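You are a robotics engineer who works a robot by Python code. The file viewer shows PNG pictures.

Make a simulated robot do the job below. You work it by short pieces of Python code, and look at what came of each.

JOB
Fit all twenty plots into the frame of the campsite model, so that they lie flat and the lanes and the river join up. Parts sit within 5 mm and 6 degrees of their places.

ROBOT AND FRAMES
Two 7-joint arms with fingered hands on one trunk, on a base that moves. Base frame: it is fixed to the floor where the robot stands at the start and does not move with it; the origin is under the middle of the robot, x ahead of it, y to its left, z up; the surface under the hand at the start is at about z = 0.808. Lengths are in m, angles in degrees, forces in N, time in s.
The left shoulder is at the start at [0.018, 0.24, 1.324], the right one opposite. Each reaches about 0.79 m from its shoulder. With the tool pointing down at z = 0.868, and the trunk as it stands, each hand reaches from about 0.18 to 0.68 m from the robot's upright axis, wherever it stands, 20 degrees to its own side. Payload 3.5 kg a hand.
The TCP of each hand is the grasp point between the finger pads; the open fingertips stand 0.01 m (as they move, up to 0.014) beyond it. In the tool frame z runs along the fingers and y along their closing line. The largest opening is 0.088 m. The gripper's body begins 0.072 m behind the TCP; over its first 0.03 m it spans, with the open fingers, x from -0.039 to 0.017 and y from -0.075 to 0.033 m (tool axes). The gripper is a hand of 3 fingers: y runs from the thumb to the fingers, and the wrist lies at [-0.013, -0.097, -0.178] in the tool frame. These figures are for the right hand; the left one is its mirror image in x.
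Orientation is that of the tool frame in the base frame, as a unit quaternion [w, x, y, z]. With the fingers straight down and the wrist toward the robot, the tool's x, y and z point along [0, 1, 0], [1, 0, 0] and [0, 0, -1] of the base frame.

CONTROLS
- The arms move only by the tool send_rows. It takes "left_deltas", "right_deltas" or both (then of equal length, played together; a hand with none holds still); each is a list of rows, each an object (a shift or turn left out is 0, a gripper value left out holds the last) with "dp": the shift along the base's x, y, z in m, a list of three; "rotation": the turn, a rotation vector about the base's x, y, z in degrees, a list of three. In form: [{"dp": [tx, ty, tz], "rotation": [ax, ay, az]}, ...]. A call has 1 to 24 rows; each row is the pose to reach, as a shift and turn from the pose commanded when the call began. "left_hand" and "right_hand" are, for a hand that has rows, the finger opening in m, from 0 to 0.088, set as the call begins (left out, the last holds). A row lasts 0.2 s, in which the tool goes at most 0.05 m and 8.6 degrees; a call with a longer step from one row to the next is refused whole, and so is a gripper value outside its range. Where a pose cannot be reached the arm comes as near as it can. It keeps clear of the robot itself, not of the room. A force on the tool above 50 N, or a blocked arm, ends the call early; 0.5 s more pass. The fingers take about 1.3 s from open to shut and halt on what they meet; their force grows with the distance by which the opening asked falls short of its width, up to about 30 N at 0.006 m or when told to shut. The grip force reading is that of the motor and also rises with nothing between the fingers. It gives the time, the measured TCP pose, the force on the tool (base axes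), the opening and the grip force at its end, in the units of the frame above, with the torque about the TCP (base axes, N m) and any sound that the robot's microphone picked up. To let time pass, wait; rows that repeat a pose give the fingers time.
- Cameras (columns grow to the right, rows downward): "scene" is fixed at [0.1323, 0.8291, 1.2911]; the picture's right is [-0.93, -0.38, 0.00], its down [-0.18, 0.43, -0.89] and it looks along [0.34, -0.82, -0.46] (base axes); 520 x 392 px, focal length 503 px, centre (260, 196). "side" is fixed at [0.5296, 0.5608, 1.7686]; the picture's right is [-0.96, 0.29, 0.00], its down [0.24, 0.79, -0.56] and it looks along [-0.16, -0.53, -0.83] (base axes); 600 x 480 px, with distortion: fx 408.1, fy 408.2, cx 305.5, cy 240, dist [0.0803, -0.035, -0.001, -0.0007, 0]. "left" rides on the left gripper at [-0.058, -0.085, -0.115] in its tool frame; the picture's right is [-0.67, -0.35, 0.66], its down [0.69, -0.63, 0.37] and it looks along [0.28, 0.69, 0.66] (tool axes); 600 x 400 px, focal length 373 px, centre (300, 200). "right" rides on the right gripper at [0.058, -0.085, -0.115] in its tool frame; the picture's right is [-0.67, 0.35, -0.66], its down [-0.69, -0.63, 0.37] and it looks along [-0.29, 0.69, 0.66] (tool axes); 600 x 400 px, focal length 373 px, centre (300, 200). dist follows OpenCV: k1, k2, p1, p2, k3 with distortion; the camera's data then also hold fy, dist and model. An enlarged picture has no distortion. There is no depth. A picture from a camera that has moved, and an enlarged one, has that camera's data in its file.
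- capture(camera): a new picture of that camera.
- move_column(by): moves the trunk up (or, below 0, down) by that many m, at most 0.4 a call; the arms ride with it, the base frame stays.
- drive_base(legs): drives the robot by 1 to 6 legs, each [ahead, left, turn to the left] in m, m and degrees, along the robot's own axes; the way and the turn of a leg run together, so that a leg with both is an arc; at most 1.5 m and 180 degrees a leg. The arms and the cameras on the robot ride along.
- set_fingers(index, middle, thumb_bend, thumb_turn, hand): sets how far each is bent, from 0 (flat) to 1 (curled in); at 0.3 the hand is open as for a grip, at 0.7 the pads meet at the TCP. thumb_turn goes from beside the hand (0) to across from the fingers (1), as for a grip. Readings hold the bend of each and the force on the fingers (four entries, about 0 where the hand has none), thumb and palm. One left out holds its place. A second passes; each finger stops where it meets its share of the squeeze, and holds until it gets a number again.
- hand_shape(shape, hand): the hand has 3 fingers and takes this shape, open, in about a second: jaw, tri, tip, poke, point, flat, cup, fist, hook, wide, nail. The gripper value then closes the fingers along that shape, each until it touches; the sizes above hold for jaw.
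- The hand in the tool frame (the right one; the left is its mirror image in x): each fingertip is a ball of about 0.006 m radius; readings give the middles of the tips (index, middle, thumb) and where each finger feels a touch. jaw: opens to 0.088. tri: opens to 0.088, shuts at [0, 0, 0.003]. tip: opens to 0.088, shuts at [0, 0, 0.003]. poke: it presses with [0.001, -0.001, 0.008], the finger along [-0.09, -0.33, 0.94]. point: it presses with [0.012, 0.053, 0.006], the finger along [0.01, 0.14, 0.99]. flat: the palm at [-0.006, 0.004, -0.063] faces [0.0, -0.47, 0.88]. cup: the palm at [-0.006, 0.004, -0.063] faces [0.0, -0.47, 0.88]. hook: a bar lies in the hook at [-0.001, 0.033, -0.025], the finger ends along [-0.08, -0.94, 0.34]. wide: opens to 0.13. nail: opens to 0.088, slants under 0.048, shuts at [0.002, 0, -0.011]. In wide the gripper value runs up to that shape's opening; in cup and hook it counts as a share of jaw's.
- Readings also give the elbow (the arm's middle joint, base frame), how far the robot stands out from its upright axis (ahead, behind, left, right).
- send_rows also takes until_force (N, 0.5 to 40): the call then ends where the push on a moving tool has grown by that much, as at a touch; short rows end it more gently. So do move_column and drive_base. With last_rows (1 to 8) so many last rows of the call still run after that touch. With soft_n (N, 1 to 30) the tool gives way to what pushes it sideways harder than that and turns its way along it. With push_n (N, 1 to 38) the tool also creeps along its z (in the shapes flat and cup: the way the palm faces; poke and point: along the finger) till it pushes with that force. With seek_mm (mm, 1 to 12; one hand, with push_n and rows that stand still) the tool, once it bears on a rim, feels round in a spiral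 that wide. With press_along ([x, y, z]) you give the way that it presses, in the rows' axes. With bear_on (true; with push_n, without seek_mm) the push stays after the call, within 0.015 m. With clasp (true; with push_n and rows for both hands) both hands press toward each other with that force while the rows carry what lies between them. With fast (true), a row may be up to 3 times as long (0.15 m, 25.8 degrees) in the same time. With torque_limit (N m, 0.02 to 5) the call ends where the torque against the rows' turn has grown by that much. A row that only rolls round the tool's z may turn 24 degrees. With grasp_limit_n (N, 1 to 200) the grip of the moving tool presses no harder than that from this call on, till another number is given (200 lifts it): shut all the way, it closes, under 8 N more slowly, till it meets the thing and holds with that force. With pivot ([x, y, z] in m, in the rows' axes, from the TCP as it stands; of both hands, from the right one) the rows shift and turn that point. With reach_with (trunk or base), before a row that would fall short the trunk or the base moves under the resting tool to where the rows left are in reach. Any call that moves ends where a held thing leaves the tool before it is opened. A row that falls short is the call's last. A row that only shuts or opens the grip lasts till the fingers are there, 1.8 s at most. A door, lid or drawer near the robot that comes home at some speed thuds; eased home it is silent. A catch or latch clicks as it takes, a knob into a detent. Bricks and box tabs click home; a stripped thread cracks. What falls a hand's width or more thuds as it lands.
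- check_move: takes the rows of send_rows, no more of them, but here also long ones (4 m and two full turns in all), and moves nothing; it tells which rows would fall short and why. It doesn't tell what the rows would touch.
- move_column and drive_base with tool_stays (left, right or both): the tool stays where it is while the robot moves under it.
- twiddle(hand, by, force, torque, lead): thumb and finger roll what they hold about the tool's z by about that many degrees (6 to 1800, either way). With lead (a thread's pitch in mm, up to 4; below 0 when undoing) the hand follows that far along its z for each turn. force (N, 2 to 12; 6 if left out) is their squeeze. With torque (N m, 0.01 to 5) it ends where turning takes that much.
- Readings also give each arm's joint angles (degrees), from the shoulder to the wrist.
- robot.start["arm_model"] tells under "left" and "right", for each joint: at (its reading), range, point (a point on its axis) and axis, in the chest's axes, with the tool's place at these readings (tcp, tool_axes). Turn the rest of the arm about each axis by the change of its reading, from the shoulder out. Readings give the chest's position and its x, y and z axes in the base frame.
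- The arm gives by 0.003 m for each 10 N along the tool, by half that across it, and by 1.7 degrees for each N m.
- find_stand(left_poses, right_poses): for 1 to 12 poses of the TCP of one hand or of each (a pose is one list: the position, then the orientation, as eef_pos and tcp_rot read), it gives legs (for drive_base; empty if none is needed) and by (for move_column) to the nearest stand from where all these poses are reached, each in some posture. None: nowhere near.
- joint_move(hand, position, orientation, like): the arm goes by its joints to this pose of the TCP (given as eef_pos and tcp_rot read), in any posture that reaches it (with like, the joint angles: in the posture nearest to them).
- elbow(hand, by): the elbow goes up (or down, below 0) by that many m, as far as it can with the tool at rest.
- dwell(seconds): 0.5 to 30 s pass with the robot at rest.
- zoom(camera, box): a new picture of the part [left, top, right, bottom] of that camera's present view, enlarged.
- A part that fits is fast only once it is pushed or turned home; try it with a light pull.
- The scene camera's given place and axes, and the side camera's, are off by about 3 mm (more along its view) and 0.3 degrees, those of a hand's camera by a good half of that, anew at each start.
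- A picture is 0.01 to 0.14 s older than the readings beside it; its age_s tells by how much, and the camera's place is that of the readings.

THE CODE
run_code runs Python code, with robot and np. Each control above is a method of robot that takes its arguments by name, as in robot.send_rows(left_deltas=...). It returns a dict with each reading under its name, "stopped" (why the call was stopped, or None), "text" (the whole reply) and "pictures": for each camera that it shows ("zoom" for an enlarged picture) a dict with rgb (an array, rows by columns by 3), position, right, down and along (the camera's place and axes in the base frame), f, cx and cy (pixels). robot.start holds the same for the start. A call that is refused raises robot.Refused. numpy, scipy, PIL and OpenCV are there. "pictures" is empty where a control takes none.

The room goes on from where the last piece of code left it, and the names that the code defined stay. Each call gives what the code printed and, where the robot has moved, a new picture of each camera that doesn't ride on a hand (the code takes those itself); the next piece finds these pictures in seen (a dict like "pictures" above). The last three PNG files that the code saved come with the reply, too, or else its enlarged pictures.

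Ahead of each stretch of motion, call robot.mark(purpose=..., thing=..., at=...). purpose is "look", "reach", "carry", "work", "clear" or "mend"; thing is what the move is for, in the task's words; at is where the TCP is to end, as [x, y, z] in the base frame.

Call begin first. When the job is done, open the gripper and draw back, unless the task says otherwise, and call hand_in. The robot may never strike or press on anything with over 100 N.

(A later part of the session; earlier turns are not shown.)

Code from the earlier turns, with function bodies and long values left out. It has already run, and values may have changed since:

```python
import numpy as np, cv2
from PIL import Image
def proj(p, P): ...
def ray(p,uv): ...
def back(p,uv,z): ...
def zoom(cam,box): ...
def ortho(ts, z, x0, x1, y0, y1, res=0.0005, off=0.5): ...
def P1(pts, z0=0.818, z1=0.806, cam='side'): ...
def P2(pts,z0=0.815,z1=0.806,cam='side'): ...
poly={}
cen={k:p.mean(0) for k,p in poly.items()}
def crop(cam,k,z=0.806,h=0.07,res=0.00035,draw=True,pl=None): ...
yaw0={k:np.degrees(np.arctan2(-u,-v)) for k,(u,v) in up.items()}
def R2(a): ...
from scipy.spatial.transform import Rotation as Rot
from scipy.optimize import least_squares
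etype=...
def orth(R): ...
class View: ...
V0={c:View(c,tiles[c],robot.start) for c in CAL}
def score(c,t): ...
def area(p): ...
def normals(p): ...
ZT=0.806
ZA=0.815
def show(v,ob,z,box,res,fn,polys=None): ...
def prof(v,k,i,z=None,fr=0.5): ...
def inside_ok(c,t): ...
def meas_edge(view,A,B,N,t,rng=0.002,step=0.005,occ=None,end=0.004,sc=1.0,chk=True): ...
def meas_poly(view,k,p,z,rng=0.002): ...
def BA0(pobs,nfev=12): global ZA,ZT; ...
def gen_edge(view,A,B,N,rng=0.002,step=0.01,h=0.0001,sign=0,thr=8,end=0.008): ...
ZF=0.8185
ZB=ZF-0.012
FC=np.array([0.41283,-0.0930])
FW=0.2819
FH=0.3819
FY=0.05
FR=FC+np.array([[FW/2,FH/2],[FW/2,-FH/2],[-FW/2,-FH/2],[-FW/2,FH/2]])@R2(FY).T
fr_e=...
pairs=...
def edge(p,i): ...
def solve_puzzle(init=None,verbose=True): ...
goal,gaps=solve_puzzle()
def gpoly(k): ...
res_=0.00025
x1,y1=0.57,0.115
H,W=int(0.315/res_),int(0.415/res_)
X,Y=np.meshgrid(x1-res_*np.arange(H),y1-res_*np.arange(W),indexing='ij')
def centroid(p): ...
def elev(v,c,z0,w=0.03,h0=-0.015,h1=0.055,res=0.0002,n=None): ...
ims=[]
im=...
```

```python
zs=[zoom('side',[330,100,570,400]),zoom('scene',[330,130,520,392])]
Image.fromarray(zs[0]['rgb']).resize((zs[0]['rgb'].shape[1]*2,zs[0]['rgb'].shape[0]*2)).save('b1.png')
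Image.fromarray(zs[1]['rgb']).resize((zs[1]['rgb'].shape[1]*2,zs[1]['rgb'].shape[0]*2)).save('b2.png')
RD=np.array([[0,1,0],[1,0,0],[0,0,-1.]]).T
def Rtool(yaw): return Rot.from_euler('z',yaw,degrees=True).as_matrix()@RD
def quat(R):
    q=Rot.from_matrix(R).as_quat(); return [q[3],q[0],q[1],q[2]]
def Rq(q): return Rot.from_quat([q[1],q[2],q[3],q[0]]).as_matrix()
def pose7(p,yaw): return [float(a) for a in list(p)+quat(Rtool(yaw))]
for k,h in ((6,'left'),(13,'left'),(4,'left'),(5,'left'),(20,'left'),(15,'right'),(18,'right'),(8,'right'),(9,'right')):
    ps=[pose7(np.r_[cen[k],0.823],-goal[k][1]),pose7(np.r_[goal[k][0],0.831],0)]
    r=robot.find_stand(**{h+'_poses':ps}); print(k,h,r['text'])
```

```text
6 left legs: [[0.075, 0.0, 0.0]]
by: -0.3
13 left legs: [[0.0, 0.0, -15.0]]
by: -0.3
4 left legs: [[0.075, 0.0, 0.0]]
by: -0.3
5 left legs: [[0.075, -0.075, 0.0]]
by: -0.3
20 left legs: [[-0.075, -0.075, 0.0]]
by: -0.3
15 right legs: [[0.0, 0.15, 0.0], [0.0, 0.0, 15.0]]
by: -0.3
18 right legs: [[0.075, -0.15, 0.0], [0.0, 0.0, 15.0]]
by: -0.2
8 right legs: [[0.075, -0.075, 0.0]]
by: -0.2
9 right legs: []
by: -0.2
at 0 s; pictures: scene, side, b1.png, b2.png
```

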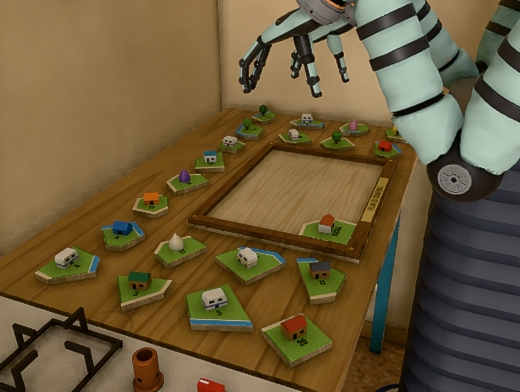

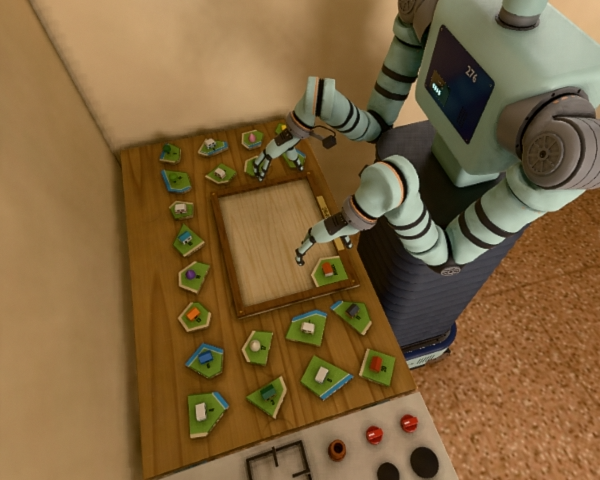

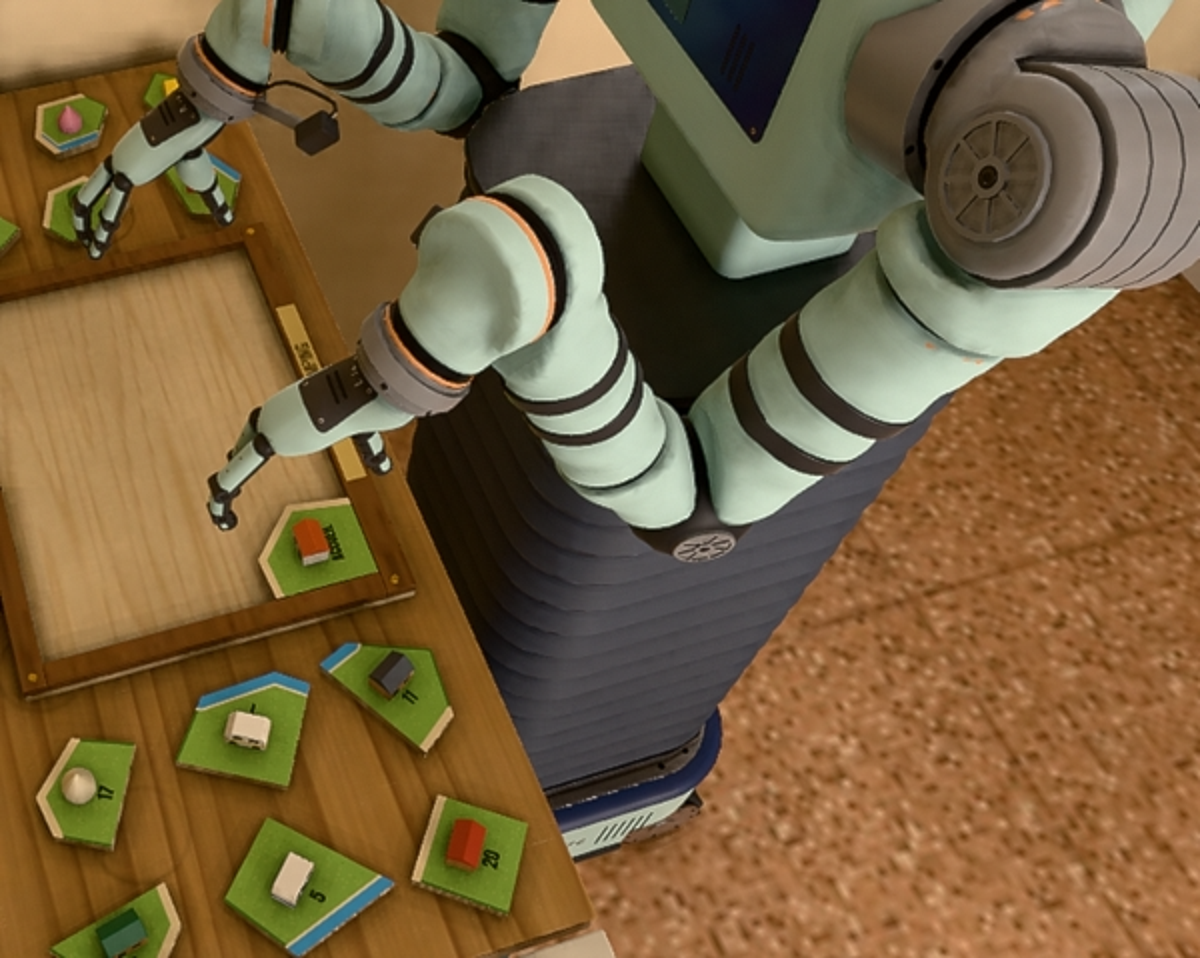

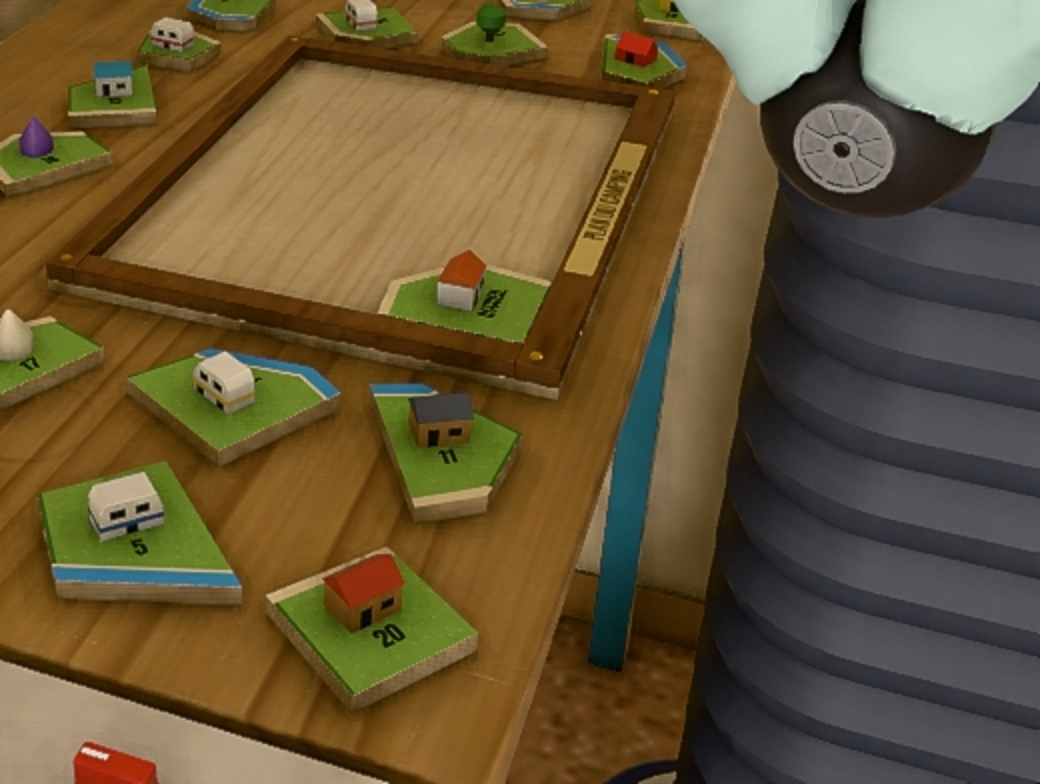

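```python
vs=View('scene',[zs[1]]); vd=View('side',[zs[0]])
def nz(t,u,v): return np.array([(u-t['cx'])/t['f'],(v-t['cy'])/t['f']])
def rayw(v,u,w):
    p,R=v.pose(); return p,R@np.r_[nz(v.ts[0],u,w),1]
for u,w in ((779,190),(742,400),(712,600),(682,770),(606,778),(650,762)):
    p,d=rayw(vs,u/2,w/2); print((u,w),[ (p+d*((y-p[1])/d[1])).round(3) for y in (0.15,0.0,-0.2)])
print('leg foot',vs.back(nz(zs[1],606/2,668/2),0.0),'skirting',vs.back(nz(zs[1],660/2,640/2),0.0))
print('base',vd.back(nz(zs[0],716/2,760/2),0.2),vd.back(nz(zs[0],565/2,822/2),0.2))
print('col top',[vd.back(nz(zs[0],470/2,160/2),z) for z in (0.9,0.95,1.0,1.05)])
z3=zoom('scene',[330,280,460,392]); Image.fromarray(z3['rgb']).save('b3.png')
z4=zoom('side',[60,20,360,200]); Image.fromarray(z4['rgb']).resize((1200,720)).save('b4.png')
v4=View('side',[z4])
print('table far corner',V0['side'].back(np.array([(118-305.5)/408.1,(152-240)/408.2]),0.799))
```

```text
(779, 190) [array([0.148, 0.15 , 0.966]), array([0.152, 0.   , 0.894]), array([ 0.156, -0.2  ,  0.798])]
(742, 400) [array([0.149, 0.15 , 0.846]), array([0.152, 0.   , 0.747]), array([ 0.157, -0.2  ,  0.615])]
(712, 600) [array([0.146, 0.15 , 0.714]), array([0.149, 0.   , 0.586]), array([ 0.153, -0.2  ,  0.414])]
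(682, 770) [array([0.147, 0.15 , 0.583]), array([0.15 , 0.   , 0.425]), array([ 0.154, -0.2  ,  0.215])]
(606, 778) [array([0.189, 0.15 , 0.558]), array([0.201, 0.   , 0.395]), array([ 0.217, -0.2  ,  0.178])]
(650, 762) [array([0.165, 0.15 , 0.582]), array([0.172, 0.   , 0.424]), array([ 0.182, -0.2  ,  0.214])]
leg foot [ 0.2614 -0.523   0.    ] skirting [ 0.2107 -0.5919  0.    ]
base [-0.2037  0.1665  0.2   ] [0.0082 0.1839 0.2   ]
col top [array([ 0.0628, -0.2482,  0.9   ]), array([ 0.0896, -0.2018,  0.95  ]), array([ 0.1164, -0.1553,  1.    ]), array([ 0.1432, -0.1089,  1.05  ])]
table far corner [ 0.8421 -0.5886  0.799 ]
at 0 s; pictures: b3.png, b4.png
```

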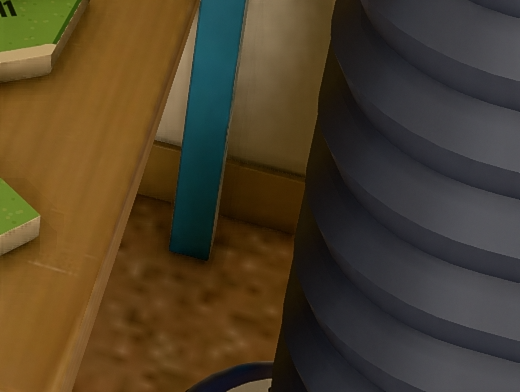

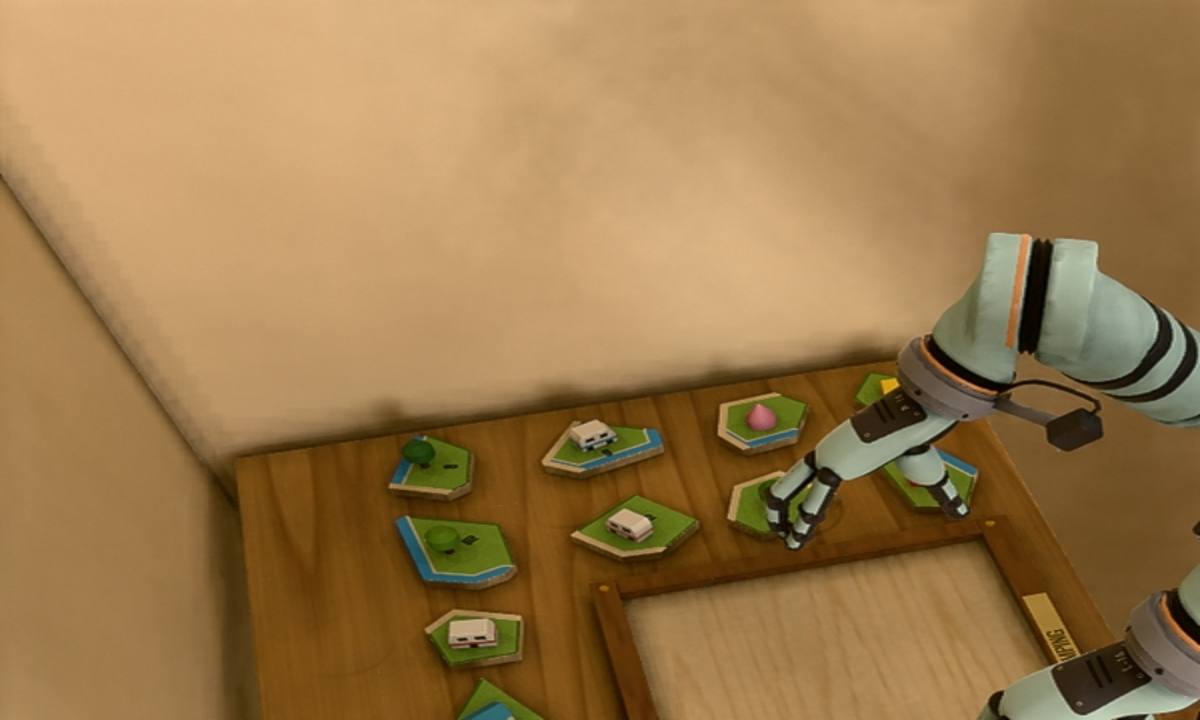

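```python
kind={1:'van',4:'van',5:'van',9:'van',18:'van',19:'van',2:'tent',6:'tent',13:'tent',14:'tent',3:'hut',11:'hut',15:'hut',20:'hut',7:'bell',16:'bell',17:'bell',8:'tree',10:'tree',12:'tree'}
def knob_lines(kd):
    Ls=[]  # in plot frame: x = 'up' of the number, y along the ridge
    if kd in('van','tent','hut'):
        w,l,h={'van':(.009,.016,.014),'tent':(.010,.014,.011),'hut':(.010,.014,.016)}[kd]
        c=[(w,l),(w,-l),(-w,-l),(-w,l)]
        Ls.append([(a,b,0) for a,b in c+c[:1]]); Ls.append([(a,b,h) for a,b in c+c[:1]])
        Ls+=[[(a,b,0),(a,b,h)] for a,b in c]
        if kd!='van':
            H={'tent':.022,'hut':.025}[kd]; Ls.append([(0,l,H),(0,-l,H)]); Ls+=[[(a,b,h),(0,b,H)] for a,b in c]
    else:
        t=np.linspace(0,2*np.pi,25)
        for r,z in ([(.012,0),(.012,.010),(.0005,.026)] if kd=='bell' else [(.0038,0),(.012,.016),(.012,.024),(.005,.032)]):
            Ls.append(np.c_[r*np.cos(t),r*np.sin(t),np.full(25,z)])
    return [np.array(l,float) for l in Ls]
def knob_xy(k,off=0.005): return centroid(poly[k])+R2(-goal[k][1])@np.array([off,0])
knob={k:knob_xy(k) for k in goal}
def knob_view(v,k,c=None,yaw=None,z=None,h=0.03,n=300):
    c=knob[k] if c is None else c; yaw=-goal[k][1] if yaw is None else yaw; z=ZT if z is None else z
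    p,R=v.pose(); C=np.r_[c,z+0.012]; d=C-p; D=np.linalg.norm(d); d/=D; r=np.cross(d,[0,0,1.]); r/=np.linalg.norm(r); dn=np.cross(d,r)
    S,T=np.meshgrid(np.linspace(-h,h,n),np.linspace(-h,h,n)); im=v.sample(C+S[...,None]*r+T[...,None]*dn)[0].clip(0,255).astype(np.uint8).copy()
    for l in knob_lines(kind[k]):
        Q=np.c_[l[:,:2]@R2(yaw).T+c,l[:,2]+z]-p; Q=Q*(D/(Q@d))[:,None]
        cv2.polylines(im,[np.int32((np.c_[Q@r,Q@dn]+h)/(2*h)*(n-1)*16)],False,(0,255,255),1,cv2.LINE_AA,4)
    cv2.putText(im,str(k),(5,20),0,0.7,(255,255,0),2); return im
ks=sorted(goal)
for c in('side','scene'):
    ims=[knob_view(V0[c],k,n=380,h=0.027) for k in ks]; ims.append(ims[0]*0)
    Image.fromarray(np.vstack([np.hstack(ims[i*5:i*5+5]) for i in range(4)])).save('k_%s.png'%c)
r=robot.check_move(left_deltas=[{'dp':[-0.075,0.02,-0.27],'rotation':[0,0,-60]},{'dp':[0.045,-0.095,-0.26],'rotation':[0,0,0]}]); print(r['text']); print(r.keys())
```

```text
every row is in reach
left fingertips at the last pose, as now bent (base frame): [[0.463, 0.064, 0.837], [0.464, 0.078, 0.836], [0.364, 0.069, 0.838]]
dict_keys(['stopped', 'text', 'every row is in reach', 'left fingertips at the last pose, as now bent (base frame)', 'pictures'])
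at 0 s; pictures: scene, side, k_side.png, k_scene.png
```

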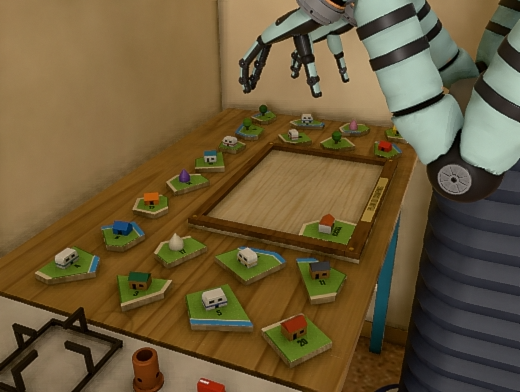

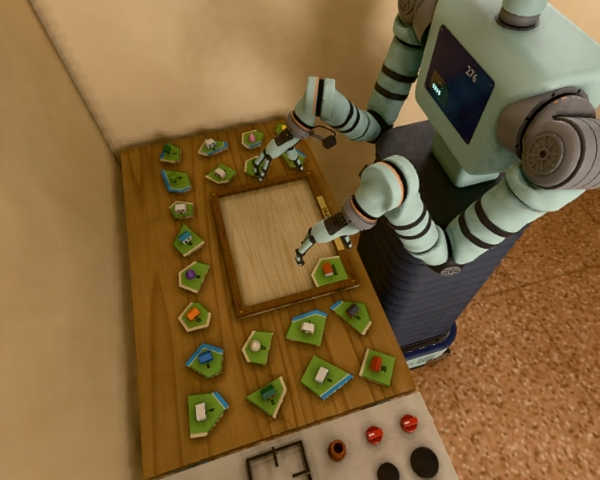

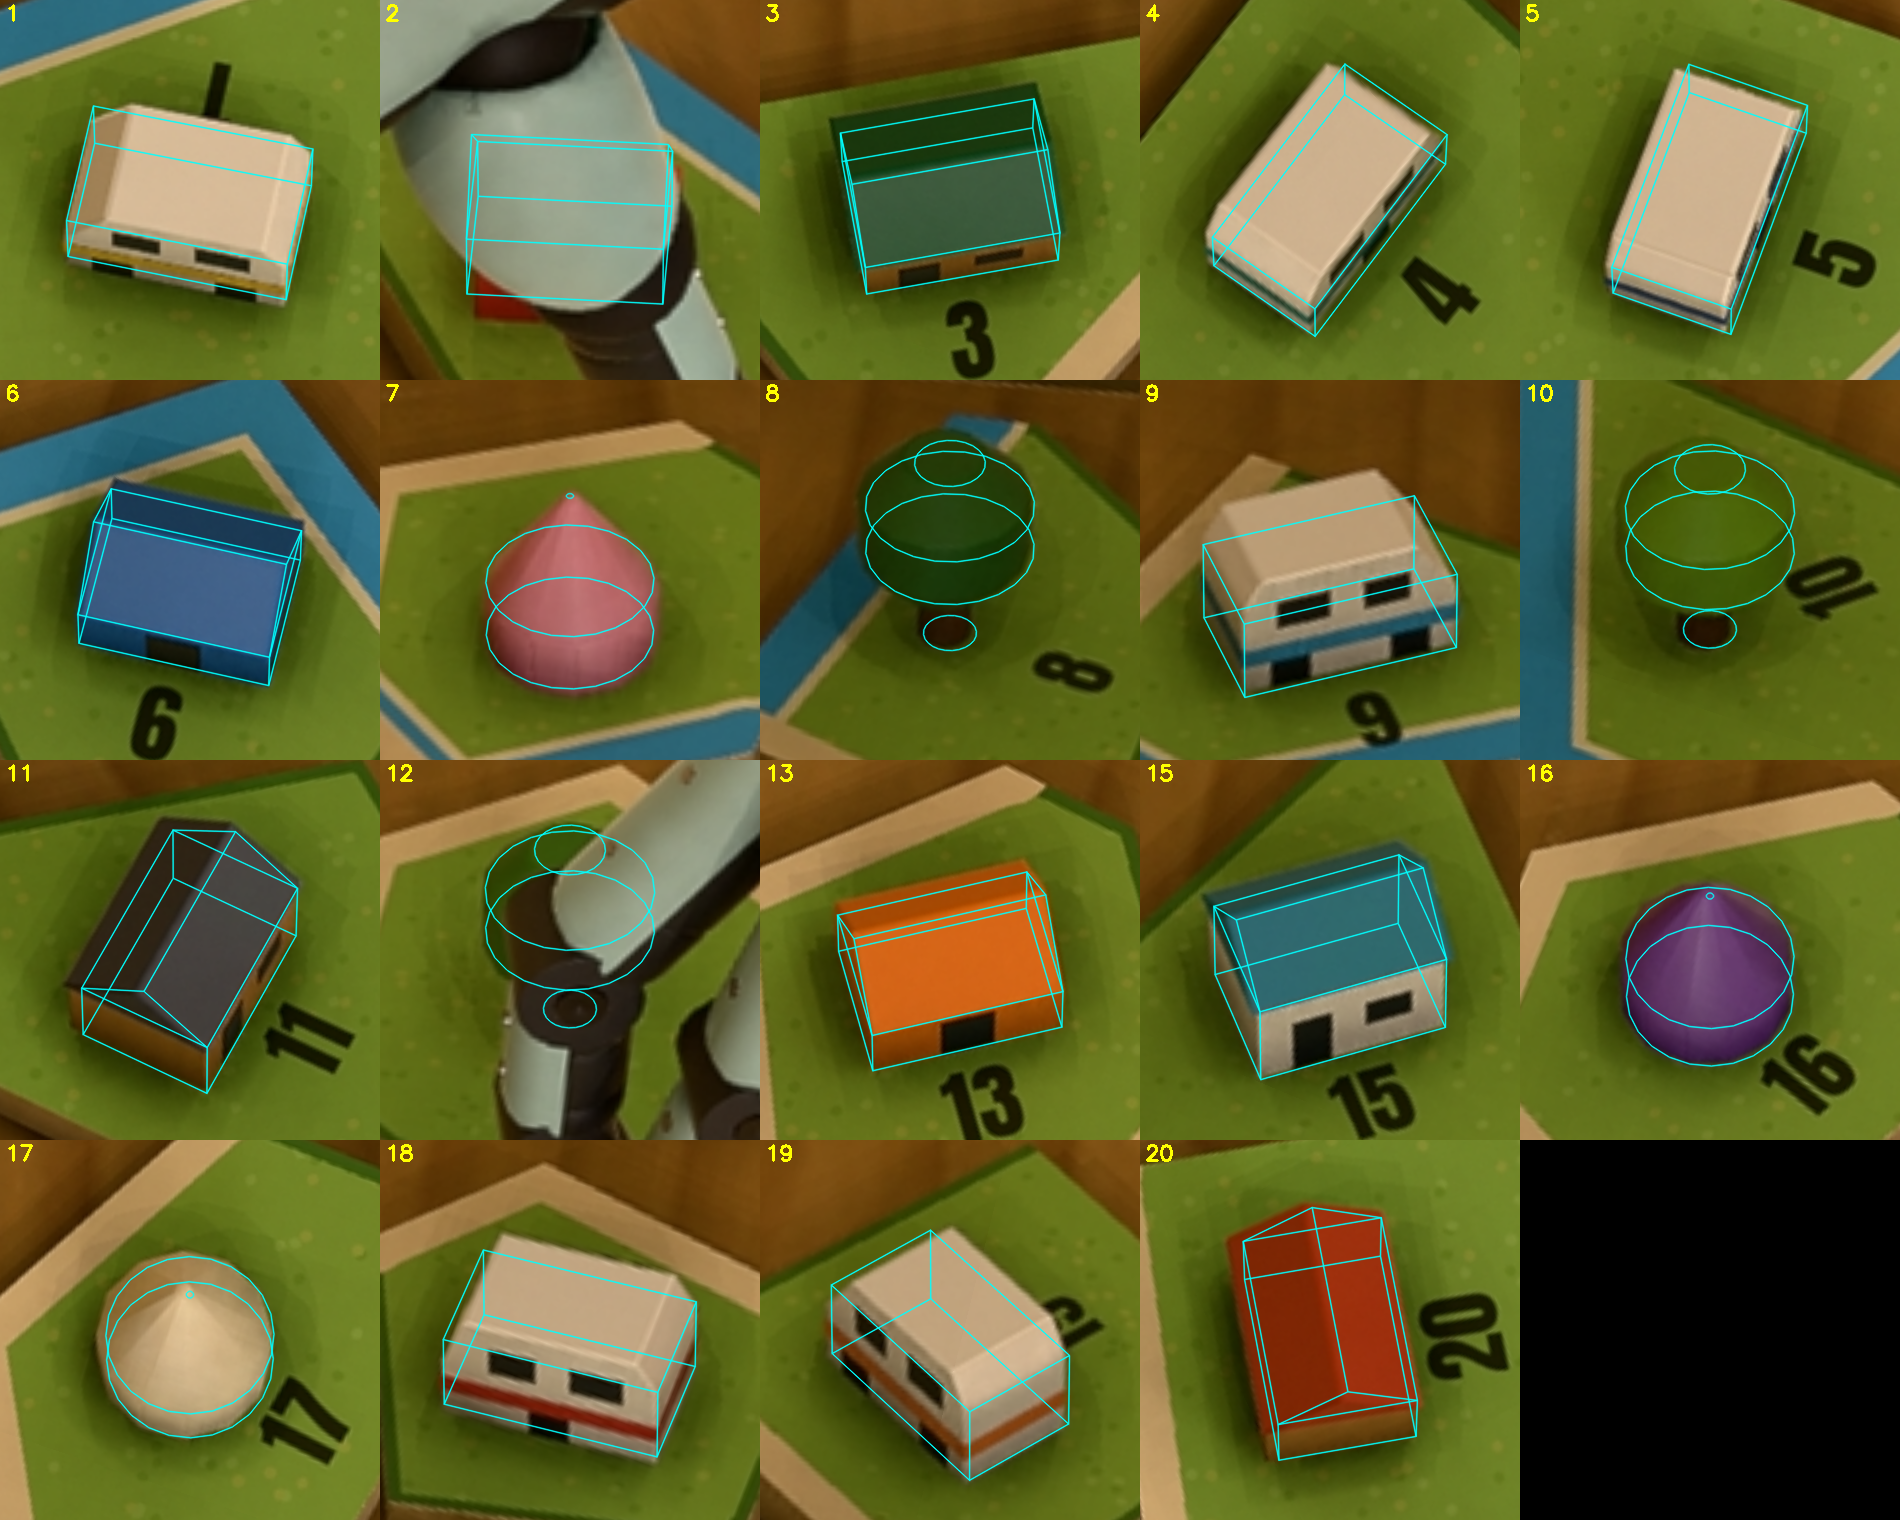

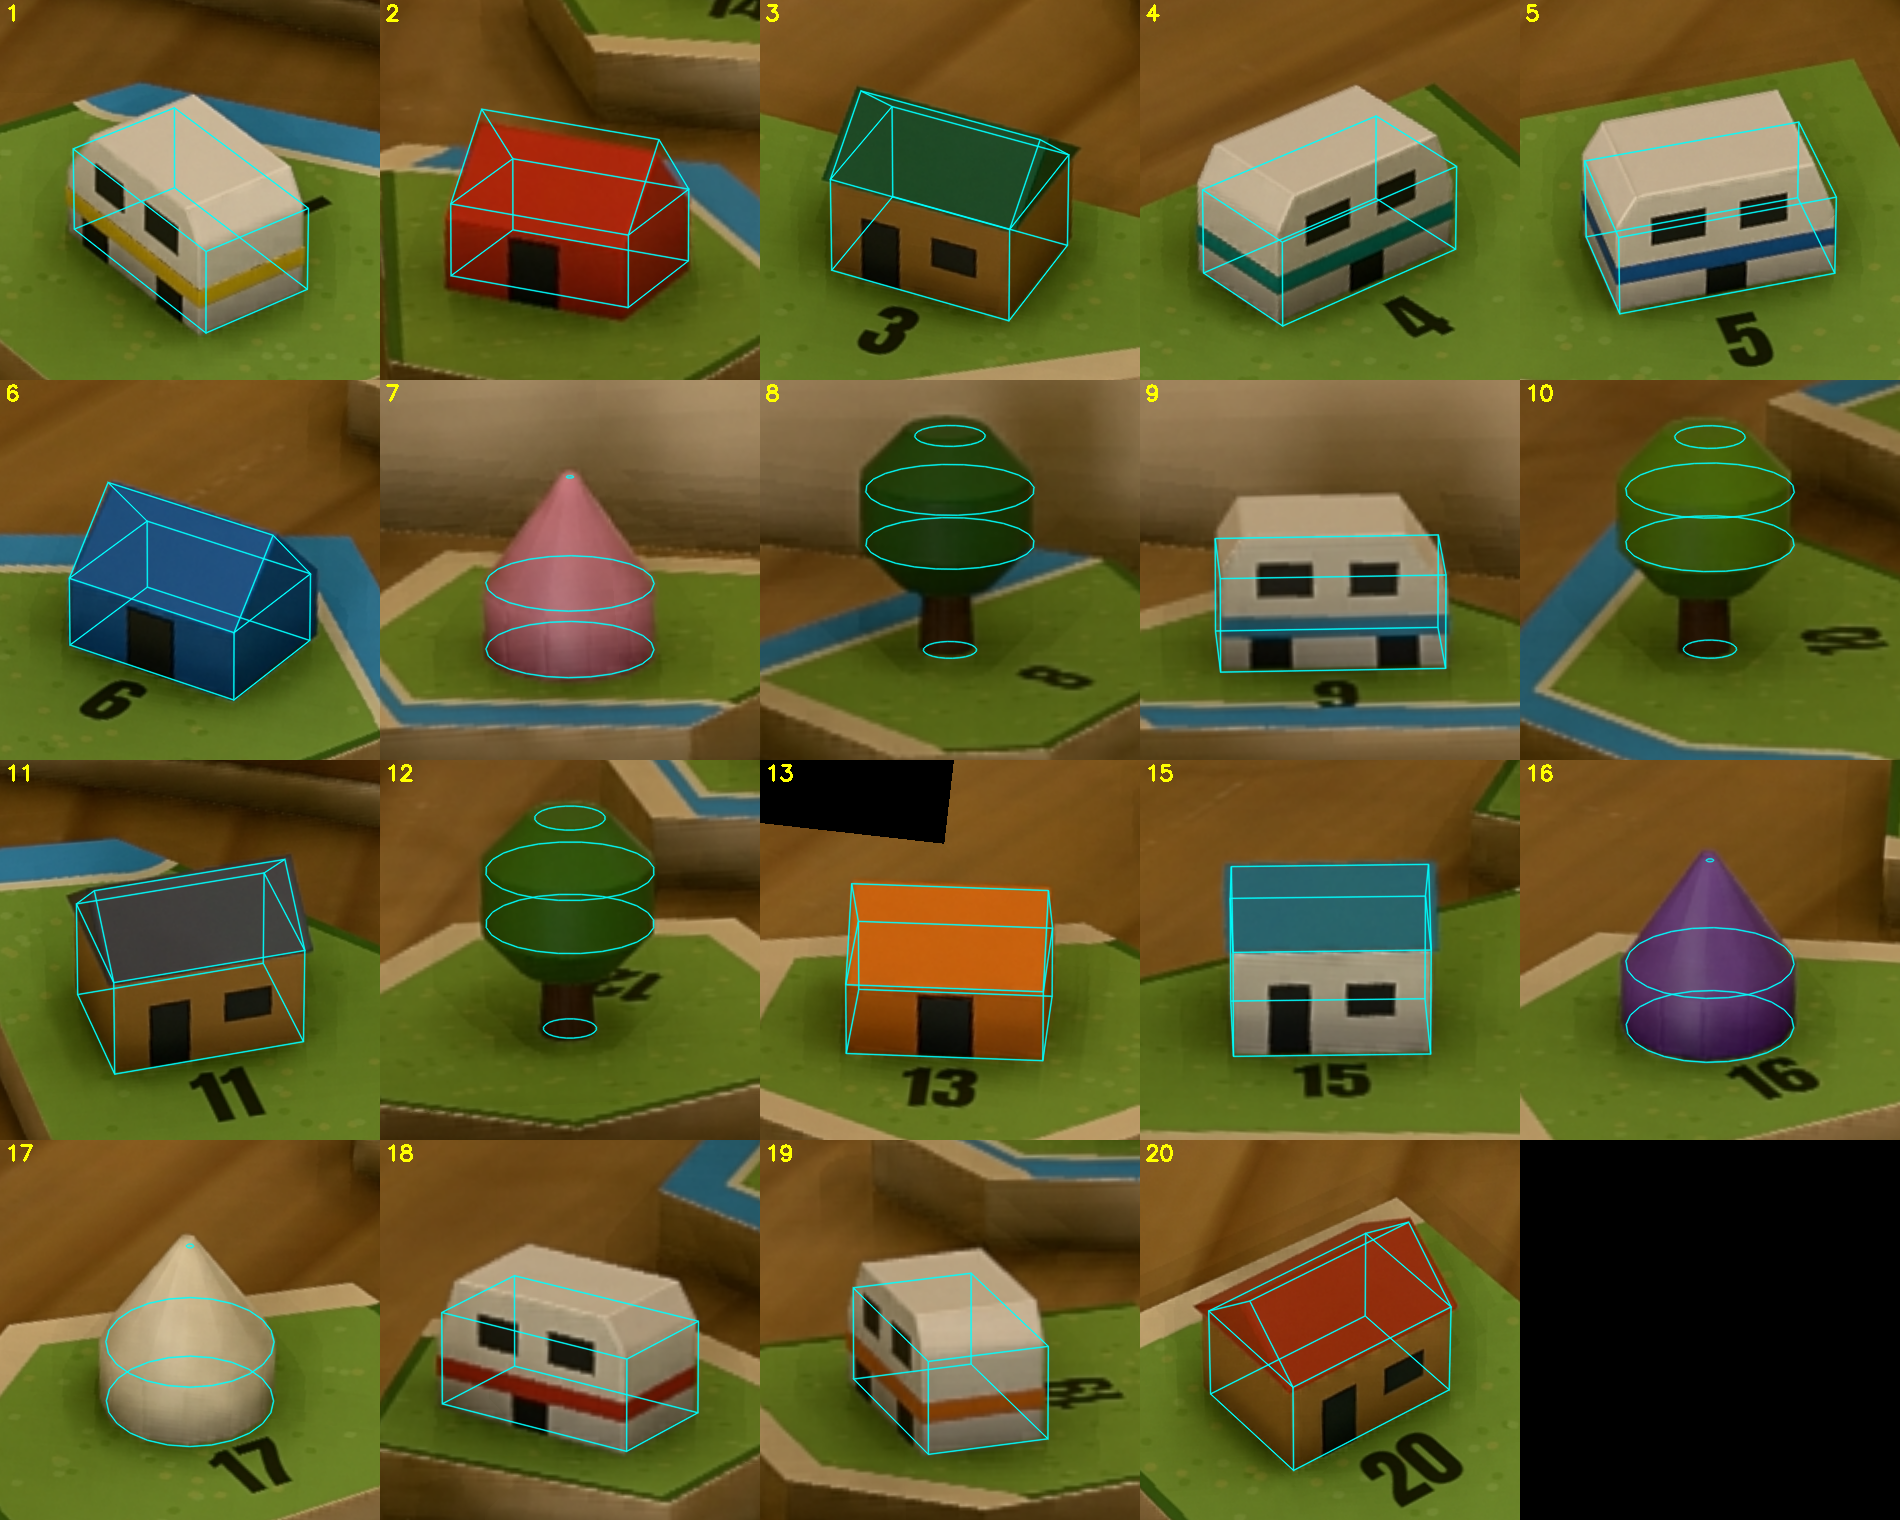

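```python
knob={k:knob_xy(k,0.0055) for k in goal}
AM=robot.start['arm_model']
def rotm(a,t):
    a=np.asarray(a,float); a=a/np.linalg.norm(a); K=np.array([[0,-a[2],a[1]],[a[2],0,-a[0]],[-a[1],a[0],0]])
    t=np.asarray(t)[...,None,None]; return np.eye(3)+np.sin(t)*K+(1-np.cos(t))*(K@K)
def fk(h,q,n=7):
    m=AM[h]; q=np.radians(np.asarray(q,float)-np.array(m['at'])[:np.shape(q)[-1]]); sh=q.shape[:-1]
    R=np.broadcast_to(np.eye(3),sh+(3,3)); t=np.zeros(sh+(3,)); pts=[]; axs=[]
    for i in range(n):
        p=np.array(m['point'][i]); pts.append(R@p+t); axs.append(R@np.array(m['axis'][i]))
        Ri=rotm(m['axis'][i],q[...,i]); t=t+(R@(p-Ri@p)[...,None])[...,0]; R=R@Ri
    return R,t,pts,axs
def ik_all(h,p,Rt,J3=np.arange(-120,121,6.)):
    # p,Rt in the chest frame; gives postures along the self motion
    m=AM[h]; W0=np.array(m['point'][5]); T0=orth(np.array(m['tool_axes']).T); W=p+Rt@(T0.T@(W0-np.array(m['tcp'])))
    S=np.array(m['point'][1]); D=np.linalg.norm(W-S)
    if D>0.6: return np.zeros((0,7)),np.zeros((0,3)),D
    J3=np.r_[J3,J3]; q=np.zeros((len(J3),4)); q[:,2]=J3; q[:,0]=40; q[:,1]=15; q[len(J3)//2:,1]=60; q[:,3]=np.clip(2*np.degrees(np.arccos(min(D/0.59,0.98))),15,140)
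    for it in range(25):
        R,t,pts,axs=fk(h,q,4); w=R@W0+t; J=np.stack([np.cross(axs[i],w-pts[i]) for i in (0,1,3)],-1); e=W-w
        dq=np.linalg.solve(J.transpose(0,2,1)@J+1e-4*np.eye(3),(J.transpose(0,2,1)@e[...,None]))[...,0]
        q[:,[0,1,3]]+=np.clip(np.degrees(dq),-20,20); q[:,3]=np.clip(q[:,3],2,150)
    R,t,pts,axs=fk(h,q,4); ok=np.linalg.norm(R@W0+t-W,axis=1)<0.001
    a5,a6,a7=[np.array(m['axis'][i])/np.linalg.norm(m['axis'][i]) for i in (4,5,6)]
    M=R.transpose(0,2,1)@(Rt@T0.T); v=M@a7; c=v@a5
    A=(a5@a6)*(a6@a7); B=a5@a7-A; C=a5@np.cross(a6,a7); rr=np.hypot(B,C); ph=np.arctan2(C,B); cc=(c-A)/rr; ok&=np.abs(cc)<=1
    out=[]
    for s in (1,-1):
        t6=ph+s*np.arccos(np.clip(cc,-1,1)); u=rotm(a6,t6)@a7
        up_=u-(u@a5)[:,None]*a5; vp=v-c[:,None]*a5; t5=np.arctan2(np.cross(up_,vp)@a5,(up_*vp).sum(1))
        R7=(rotm(a5,t5)@rotm(a6,t6)).transpose(0,2,1)@M; b=np.cross(a7,[0,1,0.]); b/=np.linalg.norm(b); bb=R7@b; t7=np.arctan2(np.cross(b,bb)@a7,bb@b)
        w3=(np.degrees(np.c_[t5,t6,t7])+np.array(m['at'][4:])+180)%360-180; out.append(np.c_[q,w3])
    Q=np.where((out[0][:,5]<0)[:,None],out[0],out[1]); rg=np.array(m['range']); ok&=((Q>=rg[:,0]+3)&(Q<=rg[:,1]-3)).all(1)
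    return Q[ok],pts[3][ok],D
def chest(st):
    bx,by,hd,dz=st; Rz=Rot.from_euler('z',hd,degrees=True).as_matrix()
    return np.array([bx,by,1.3232+dz])+Rz@np.array([-0.024,0.001,0]), Rz@Rot.from_euler('y',0.0113).as_matrix()
def reach(h,st,p,yaw):
    c,Rc=chest(st); Q,E,D=ik_all(h,Rc.T@(np.array(p)-c),Rc.T@Rtool(yaw))
    sg=1 if h=='left' else -1
    ok=(sg*E[:,1]>0.19)|(E[:,0]>0.2)
    return Q[ok],E[ok]@Rc.T+c,D
Q,E,D=reach('left',(-0.002,-0.001,0,0),[0.3695,0.1642,1.0973],0); print(np.c_[Q,E][:12].round(2))
knob[14]=np.array([0.281,-0.503]); goal[14]=(np.array([0.377,-0.184]),94.); cen[14]=knob[14]+np.array([0,0.0055])
def gknob(k): return (knob[k]-cen[k])@R2(goal[k][1]).T+goal[k][0]
def table(h,st,items):
    print(h,st)
    for k,y in items:
        y0=-goal[k][1] if y is None else y; s=''
        for p,yaw in ((np.r_[knob[k],0.824],y0),(np.r_[gknob(k),0.832],y0+goal[k][1])):
            Q,E,D=reach(h,st,p,yaw)
            s+=' | yaw %4.0f D %.3f '%(yaw,D)+('J3 %4.0f..%4.0f ez %.2f..%.2f ey %.2f..%.2f'%(Q[:,2].min(),Q[:,2].max(),E[:,2].min(),E[:,2].max(),E[:,1].min(),E[:,1].max()) if len(Q) else 'NONE'+' '*40)
        print('%2d'%k,s)
LI=[(11,None),(16,-20),(17,-20),(13,None),(6,None),(1,None),(3,None),(4,None),(5,None),(20,None)]
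RI=[(12,60),(7,10),(2,None),(18,None),(19,None),(8,-10),(9,None),(14,None),(15,None),(10,10)]
table('left',(-0.005,-0.02,-30,-0.14),LI)
table('right',(0.0,-0.14,25,-0.14),RI)
table('right',(0.04,-0.17,0,-0.14),RI)
```

```text
[[ 106.68   61.74 -120.    139.52   60.29  -74.01  138.28    0.26    0.4     1.45]
 [ 101.4    63.79 -114.    139.69   62.26  -77.74  135.64    0.26    0.42    1.44]
 [  96.1    65.29 -108.    139.82   64.    -81.27  133.36    0.25    0.43    1.42]
 [  90.78   66.32 -102.    139.91   65.56  -84.67  131.34    0.25    0.44    1.4 ]
 [  85.46   66.92  -96.    139.97   67.01  -87.99  129.51    0.25    0.44    1.38]
 [  80.13   67.11  -90.    139.99   68.35  -91.28  127.82    0.25    0.45    1.36]
 [  74.81   66.91  -84.    139.97   69.62  -94.61  126.21    0.24    0.45    1.35]
 [  69.49   66.31  -78.    139.91   70.83  -98.04  124.65    0.24    0.46    1.33]
 [  64.17   65.28  -72.    139.81   71.99 -101.61  123.11    0.23    0.46    1.31]
 [  58.87   63.77  -66.    139.68   73.09 -105.41  121.55    0.23    0.46    1.29]
 [  53.59   61.72  -60.    139.51   74.14 -109.52  119.94    0.22    0.46    1.27]
 [  48.34   59.03  -54.    139.31   75.13 -114.03  118.22    0.22    0.46    1.24]]
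left (-0.005, -0.02, -30, -0.14)
11  | yaw  -60 D 0.242 J3  -24..  24 ez 0.97..1.23 ey 0.34..0.49 | yaw    0 D 0.275 J3 -120..   0 ez 0.88..1.20 ey 0.19..0.37
16  | yaw  -20 D 0.515 J3 -120.. 120 ez 0.95..1.19 ey -0.06..0.23 | yaw   11 D 0.282 J3 -120.. -36 ez 0.88..1.17 ey 0.07..0.22
17  | yaw  -20 D 0.382 J3 -120.. 120 ez 0.89..1.24 ey -0.01..0.44 | yaw    7 D 0.341 J3 -120.. -42 ez 0.88..1.21 ey -0.01..0.15
13  | yaw  -58 D 0.538 J3 -102.. 120 ez 0.97..1.17 ey 0.04..0.30 | yaw    0 D 0.317 J3  -78.. -30 ez 0.88..1.04 ey 0.18..0.23
 6  | yaw  -83 D 0.575 J3 -120.. 120 ez 1.02..1.15 ey 0.16..0.31 | yaw    0 D 0.324 J3 -120..   0 ez 0.88..1.21 ey 0.15..0.32
 1  | yaw   61 D 0.295 J3 -120..  12 ez 0.88..1.21 ey 0.19..0.40 | yaw    0 D 0.356 J3 -120..  18 ez 0.89..1.22 ey 0.12..0.35
 3  | yaw  -77 D 0.499 J3 -120.. 120 ez 0.94..1.22 ey 0.16..0.44 | yaw    0 D 0.429 J3 -120..   0 ez 0.91..1.22 ey 0.09..0.21
 4  | yaw   -3 D 0.518 J3 -120.. 120 ez 0.96..1.20 ey 0.12..0.39 | yaw    0 D 0.481 J3 -120..  -6 ez 0.93..1.21 ey 0.04..0.13
 5  | yaw  -45 D 0.359 J3   18..  78 ez 0.89..1.16 ey 0.19..0.49 | yaw    0 D 0.533 J3 -120..   0 ez 0.97..1.19 ey -0.02..0.05
20  | yaw  -36 D 0.295 J3 -120.. 114 ez 0.88..1.28 ey 0.17..0.43 | yaw    0 D 0.458 J3  -72.. -54 ez 0.94..1.01 ey 0.03..0.04
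right (0.0, -0.14, 25, -0.14)
12  | yaw   60 D 0.337 J3 -120..  54 ez 0.88..1.25 ey -0.64..-0.33 | yaw  -20 D 0.450 J3  -48.. -48 ez 0.94..0.94 ey -0.24..-0.24
 7  | yaw   10 D 0.318 J3 -120.. 120 ez 0.88..1.28 ey -0.66..-0.24 | yaw  -75 D 0.513 J3 -120.. -78 ez 1.08..1.20 ey -0.24..-0.17
 2  | yaw   72 D 0.270 J3 -120..  48 ez 0.89..1.26 ey -0.66..-0.37 | yaw    0 D 0.466 J3 -120.. -18 ez 0.93..1.21 ey -0.32..-0.24
18  | yaw   81 D 0.574 J3  -84.. 120 ez 1.02..1.12 ey -0.43..-0.27 | yaw    0 D 0.312 J3  -84.. -30 ez 0.88..1.06 ey -0.42..-0.34
19  | yaw   38 D 0.401 J3 -120.. 120 ez 0.90..1.23 ey -0.61..-0.18 | yaw    0 D 0.254 J3 -120.. -30 ez 0.89..1.15 ey -0.47..-0.33
 8  | yaw  -10 D 0.517 J3 -120.. 120 ez 0.96..1.20 ey -0.57..-0.29 | yaw    8 D 0.342 J3 -120.. -18 ez 0.88..1.21 ey -0.43..-0.32
 9  | yaw  -70 D 0.422 J3 -120.. 120 ez 0.90..1.23 ey -0.59..-0.18 | yaw    0 D 0.384 J3 -120.. -12 ez 0.89..1.22 ey -0.42..-0.31
14  | yaw  -94 D 0.247 J3  -42..  30 ez 0.90..1.18 ey -0.64..-0.35 | yaw    0 D 0.286 J3 -102.. -18 ez 0.88..1.13 ey -0.48..-0.36
15  | yaw  -60 D 0.587 J3 -120.. 120 ez 1.04..1.14 ey -0.26..-0.15 | yaw    0 D 0.259 J3 -120..  -6 ez 0.89..1.19 ey -0.55..-0.38
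10  | yaw   10 D 0.496 J3 -120.. 120 ez 0.94..1.21 ey -0.54..-0.22 | yaw  -25 D 0.336 J3  -72..  -6 ez 0.88..1.08 ey -0.48..-0.32
right (0.04, -0.17, 0, -0.14)
12  | yaw   60 D 0.371 J3 -120..  18 ez 0.89..1.22 ey -0.67..-0.38 | yaw  -20 D 0.525 J3 -108.. -72 ez 1.01..1.17 ey -0.25..-0.21
 7  | yaw   10 D 0.330 J3 -120..  36 ez 0.88..1.22 ey -0.70..-0.36 | yaw  -75 D 0.593 NONE                                        
 2  | yaw   72 D 0.288 J3 -120..  12 ez 0.88..1.21 ey -0.70..-0.41 | yaw    0 D 0.545 J3 -120.. -36 ez 0.99..1.18 ey -0.30..-0.25
18  | yaw   81 D 0.633 NONE                                         | yaw    0 D 0.384 J3 -114.. -54 ez 0.90..1.20 ey -0.42..-0.33
19  | yaw   38 D 0.444 J3 -120..  24 ez 0.91..1.21 ey -0.62..-0.36 | yaw    0 D 0.319 J3 -102.. -54 ez 0.88..1.09 ey -0.47..-0.40
 8  | yaw  -10 D 0.557 J3 -120.. 120 ez 0.99..1.17 ey -0.57..-0.35 | yaw    8 D 0.417 J3 -120.. -48 ez 0.91..1.23 ey -0.43..-0.33
 9  | yaw  -70 D 0.470 J3 -120..  42 ez 0.92..1.21 ey -0.60..-0.30 | yaw    0 D 0.461 J3 -120.. -42 ez 0.93..1.22 ey -0.41..-0.33
14  | yaw  -94 D 0.283 J3 -120..   0 ez 0.89..1.19 ey -0.67..-0.36 | yaw    0 D 0.357 J3 -120.. -42 ez 0.89..1.22 ey -0.48..-0.38
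15  | yaw  -60 D 0.665 NONE                                         | yaw    0 D 0.324 J3 -120.. -30 ez 0.88..1.20 ey -0.55..-0.38
10  | yaw   10 D 0.548 J3 -120.. 120 ez 0.98..1.18 ey -0.53..-0.29 | yaw  -25 D 0.410 J3 -114.. -36 ez 0.90..1.20 ey -0.47..-0.37
at 0 s; pictures: none, as the robot has not moved
```

```python
for f,l in fr_e.items():
    for k,i in l:
        if not(k==10): etype[k]=etype[k][:i]+'G'+etype[k][i+1:]
_score=score; _ins=inside_ok
def score(c,t): return _score(c,'H' if t=='G' else t)
def inside_ok(c,t): return _ins(c,'H' if t=='G' else t)
def meas_inner(view,A,B,N,t,off,rng=0.0012,step=0.004,end=0.003,occ=None):
    # A,B: ends of the painted line (3D); N outward. Looks for the change from border colour (outside) to grass (inside)
    Ln=np.linalg.norm(B-A)
    if Ln<2*end+0.001: return []
    T=(B-A)/Ln; n=max(1,int((Ln-2*end)/step)); ss=end+(np.arange(n)+0.5)*(Ln-2*end)/n
    M=(A+B)/2; fmax=max(q['f'] for q in view.ts)
    e=view.norm(np.array([M,M+1e-3*N,M+1e-3*T]))*fmax; tn=e[2]-e[0]; tn/=np.linalg.norm(tn)+1e-12; dn=e[1]-e[0]
    ppm=abs(dn[0]*tn[1]-dn[1]*tn[0])
    if ppm<(0.6 if t=='L' else 1.0): return []
    h=0.001*np.clip(0.28/ppm,0.06,0.3 if t=='L' else 0.13)
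    nr=int(rng/h)+12; ds=np.arange(-nr,nr+1)*h; al=np.linspace(-0.0012,0.0012,7)
    P=A+(ss[:,None,None,None]+al[None,None,:,None])*T+ds[None,:,None,None]*N
    C,ok=view.sample(P); C=C.mean(2); ok=ok.all((1,2)); out=[]; j=np.arange(12,len(ds)-12)
    for i in range(n):
        if not ok[i]: continue
        if occ is not None and occ(A+ss[i]*T): continue
        c=C[i]; cs=np.vstack([np.zeros(3),np.cumsum(c,0)]); ci=(cs[j-3]-cs[j-8])/5; co=(cs[j+9]-cs[j+4])/5
        grass=(ci[:,1]>1.06*ci[:,0])&(ci[:,1]>1.7*ci[:,2])&(ci[:,1]>35)
        if t=='H': good=grass&(co[:,1]>1.06*co[:,0])&(co[:,1]>1.6*co[:,2])&(co[:,0]<0.8*ci[:,0]); s=-np.log(c[:,0]+c[:,1]+10)
        else: good=grass&(co[:,0]>1.02*co[:,1])&(co[:,2]>0.33*co[:,0])&(co[:,0]>1.25*ci[:,0]); s=np.log(c[:,0]+c[:,2]+10)
        if not good.any(): continue
        c1=np.r_[0,np.cumsum(s)]; g=np.where(good,(c1[j+5]-c1[j+1])-(c1[j]-c1[j-4]),-1); m=np.argmax(g)
        if m in(0,len(j)-1) or not(good[m-1] and good[m+1]): continue
        w=ci[m]-co[m]; f=((c-co[m])@w)/(w@w); jj=j[m]
        cr=[q+(f[q]-0.5)/(f[q]-f[q+1]) for q in range(jj-5,jj+5) if f[q]>=0.5>f[q+1]]
        if not cr: continue
        q=min(cr,key=lambda q:abs(q-jj)); d=ds[0]+q*h
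        out.append((view.norm(A+ss[i]*T+d*N),d,ppm))
    return out
def inset(p,offs):
    N=normals(p); c=(N*p).sum(1)-np.array(offs)
    return np.array([np.linalg.solve(np.array([N[i-1],N[i]]),[c[i-1],c[i]]) for i in range(len(p))])
OFF={'H':0.0018,'L':0.0068,'W':0.0110,'G':0.0}
for c in ('side','left','right','scene'):
    acc={'H':[],'L':[],'W':[]}
    for k in poly:
        if k in (2,): continue
        q=inset(poly[k],[OFF[t] for t in etype[k]]); N=normals(poly[k]); z=ZT if k else ZA
        for i,t in enumerate(etype[k]):
            A,B=edge(q,i); E0,E1=edge(poly[k],i)
            if t=='G' or (B-A)@(E1-E0)<0: continue
            o=meas_inner(V0[c],np.r_[A,z],np.r_[B,z],np.r_[N[i],0],t,OFF[t],0.002)
            if len(o)>2: acc[t].append((k,i,round(1000*(OFF[t]-np.median([x[1] for x in o])),2)))
    for t,a in acc.items():
        if a: print(c,t,len(a),np.median([x[2] for x in a]),a if c=='side' else '')
```

```text
side H 30 1.95 [(4, 1, np.float64(2.04)), (4, 3, np.float64(1.94)), (6, 2, np.float64(1.84)), (6, 3, np.float64(1.84)), (6, 4, np.float64(2.02)), (13, 3, np.float64(2.08)), (16, 3, np.float64(2.0)), (15, 0, np.float64(2.0)), (15, 1, np.float64(2.04)), (18, 0, np.float64(2.14)), (18, 3, np.float64(1.93)), (18, 4, np.float64(1.7)), (10, 2, np.float64(2.06)), (10, 3, np.float64(1.88)), (8, 2, np.float64(2.13)), (8, 3, np.float64(1.87)), (3, 3, np.float64(2.06)), (17, 2, np.float64(2.13)), (17, 4, np.float64(1.93)), (5, 3, np.float64(2.0)), (1, 0, np.float64(2.05)), (20, 3, np.float64(1.96)), (11, 2, np.float64(1.93)), (11, 3, np.float64(1.92)), (19, 0, np.float64(2.0)), (19, 2, np.float64(1.82)), (9, 1, np.float64(1.9)), (7, 2, np.float64(1.78)), (7, 3, np.float64(1.82)), (12, 5, np.float64(1.59))]
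side L 28 6.625 [(4, 4, np.float64(6.9)), (13, 0, np.float64(6.85)), (13, 1, np.float64(6.34)), (13, 4, np.float64(6.88)), (13, 5, np.float64(6.6)), (16, 0, np.float64(6.74)), (16, 1, np.float64(6.62)), (16, 2, np.float64(6.56)), (15, 3, np.float64(7.1)), (18, 1, np.float64(6.43)), (18, 2, np.float64(6.71)), (8, 5, np.float64(6.97)), (3, 1, np.float64(6.71)), (3, 2, np.float64(6.73)), (17, 0, np.float64(6.59)), (17, 1, np.float64(6.46)), (20, 0, np.float64(6.39)), (11, 4, np.float64(7.29)), (19, 3, np.float64(7.06)), (19, 4, np.float64(6.43)), (9, 0, np.float64(6.71)), (7, 0, np.float64(6.65)), (7, 1, np.float64(6.43)), (12, 0, np.float64(6.41)), (12, 1, np.float64(6.53)), (0, 0, np.float64(6.58)), (0, 1, np.float64(6.63)), (0, 2, np.float64(6.54))]
side W 12 11.215 [(4, 2, np.float64(11.23)), (6, 0, np.float64(11.3)), (6, 1, np.float64(11.14)), (10, 0, np.float64(11.22)), (10, 5, np.float64(11.32)), (8, 0, np.float64(11.2)), (5, 2, np.float64(11.04)), (1, 1, np.float64(11.21)), (1, 2, np.float64(11.22)), (11, 1, np.float64(11.2)), (9, 2, np.float64(11.29)), (9, 3, np.float64(10.63))]
left H 11 1.91 
left L 13 6.88 
left W 6 11.33 
right H 10 1.96 
right L 10 6.765000000000001 
right W 1 11.4 
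scene H 27 1.94 
scene L 25 6.65 
scene W 10 11.25
at 0 s; pictures: none, as the robot has not moved
```

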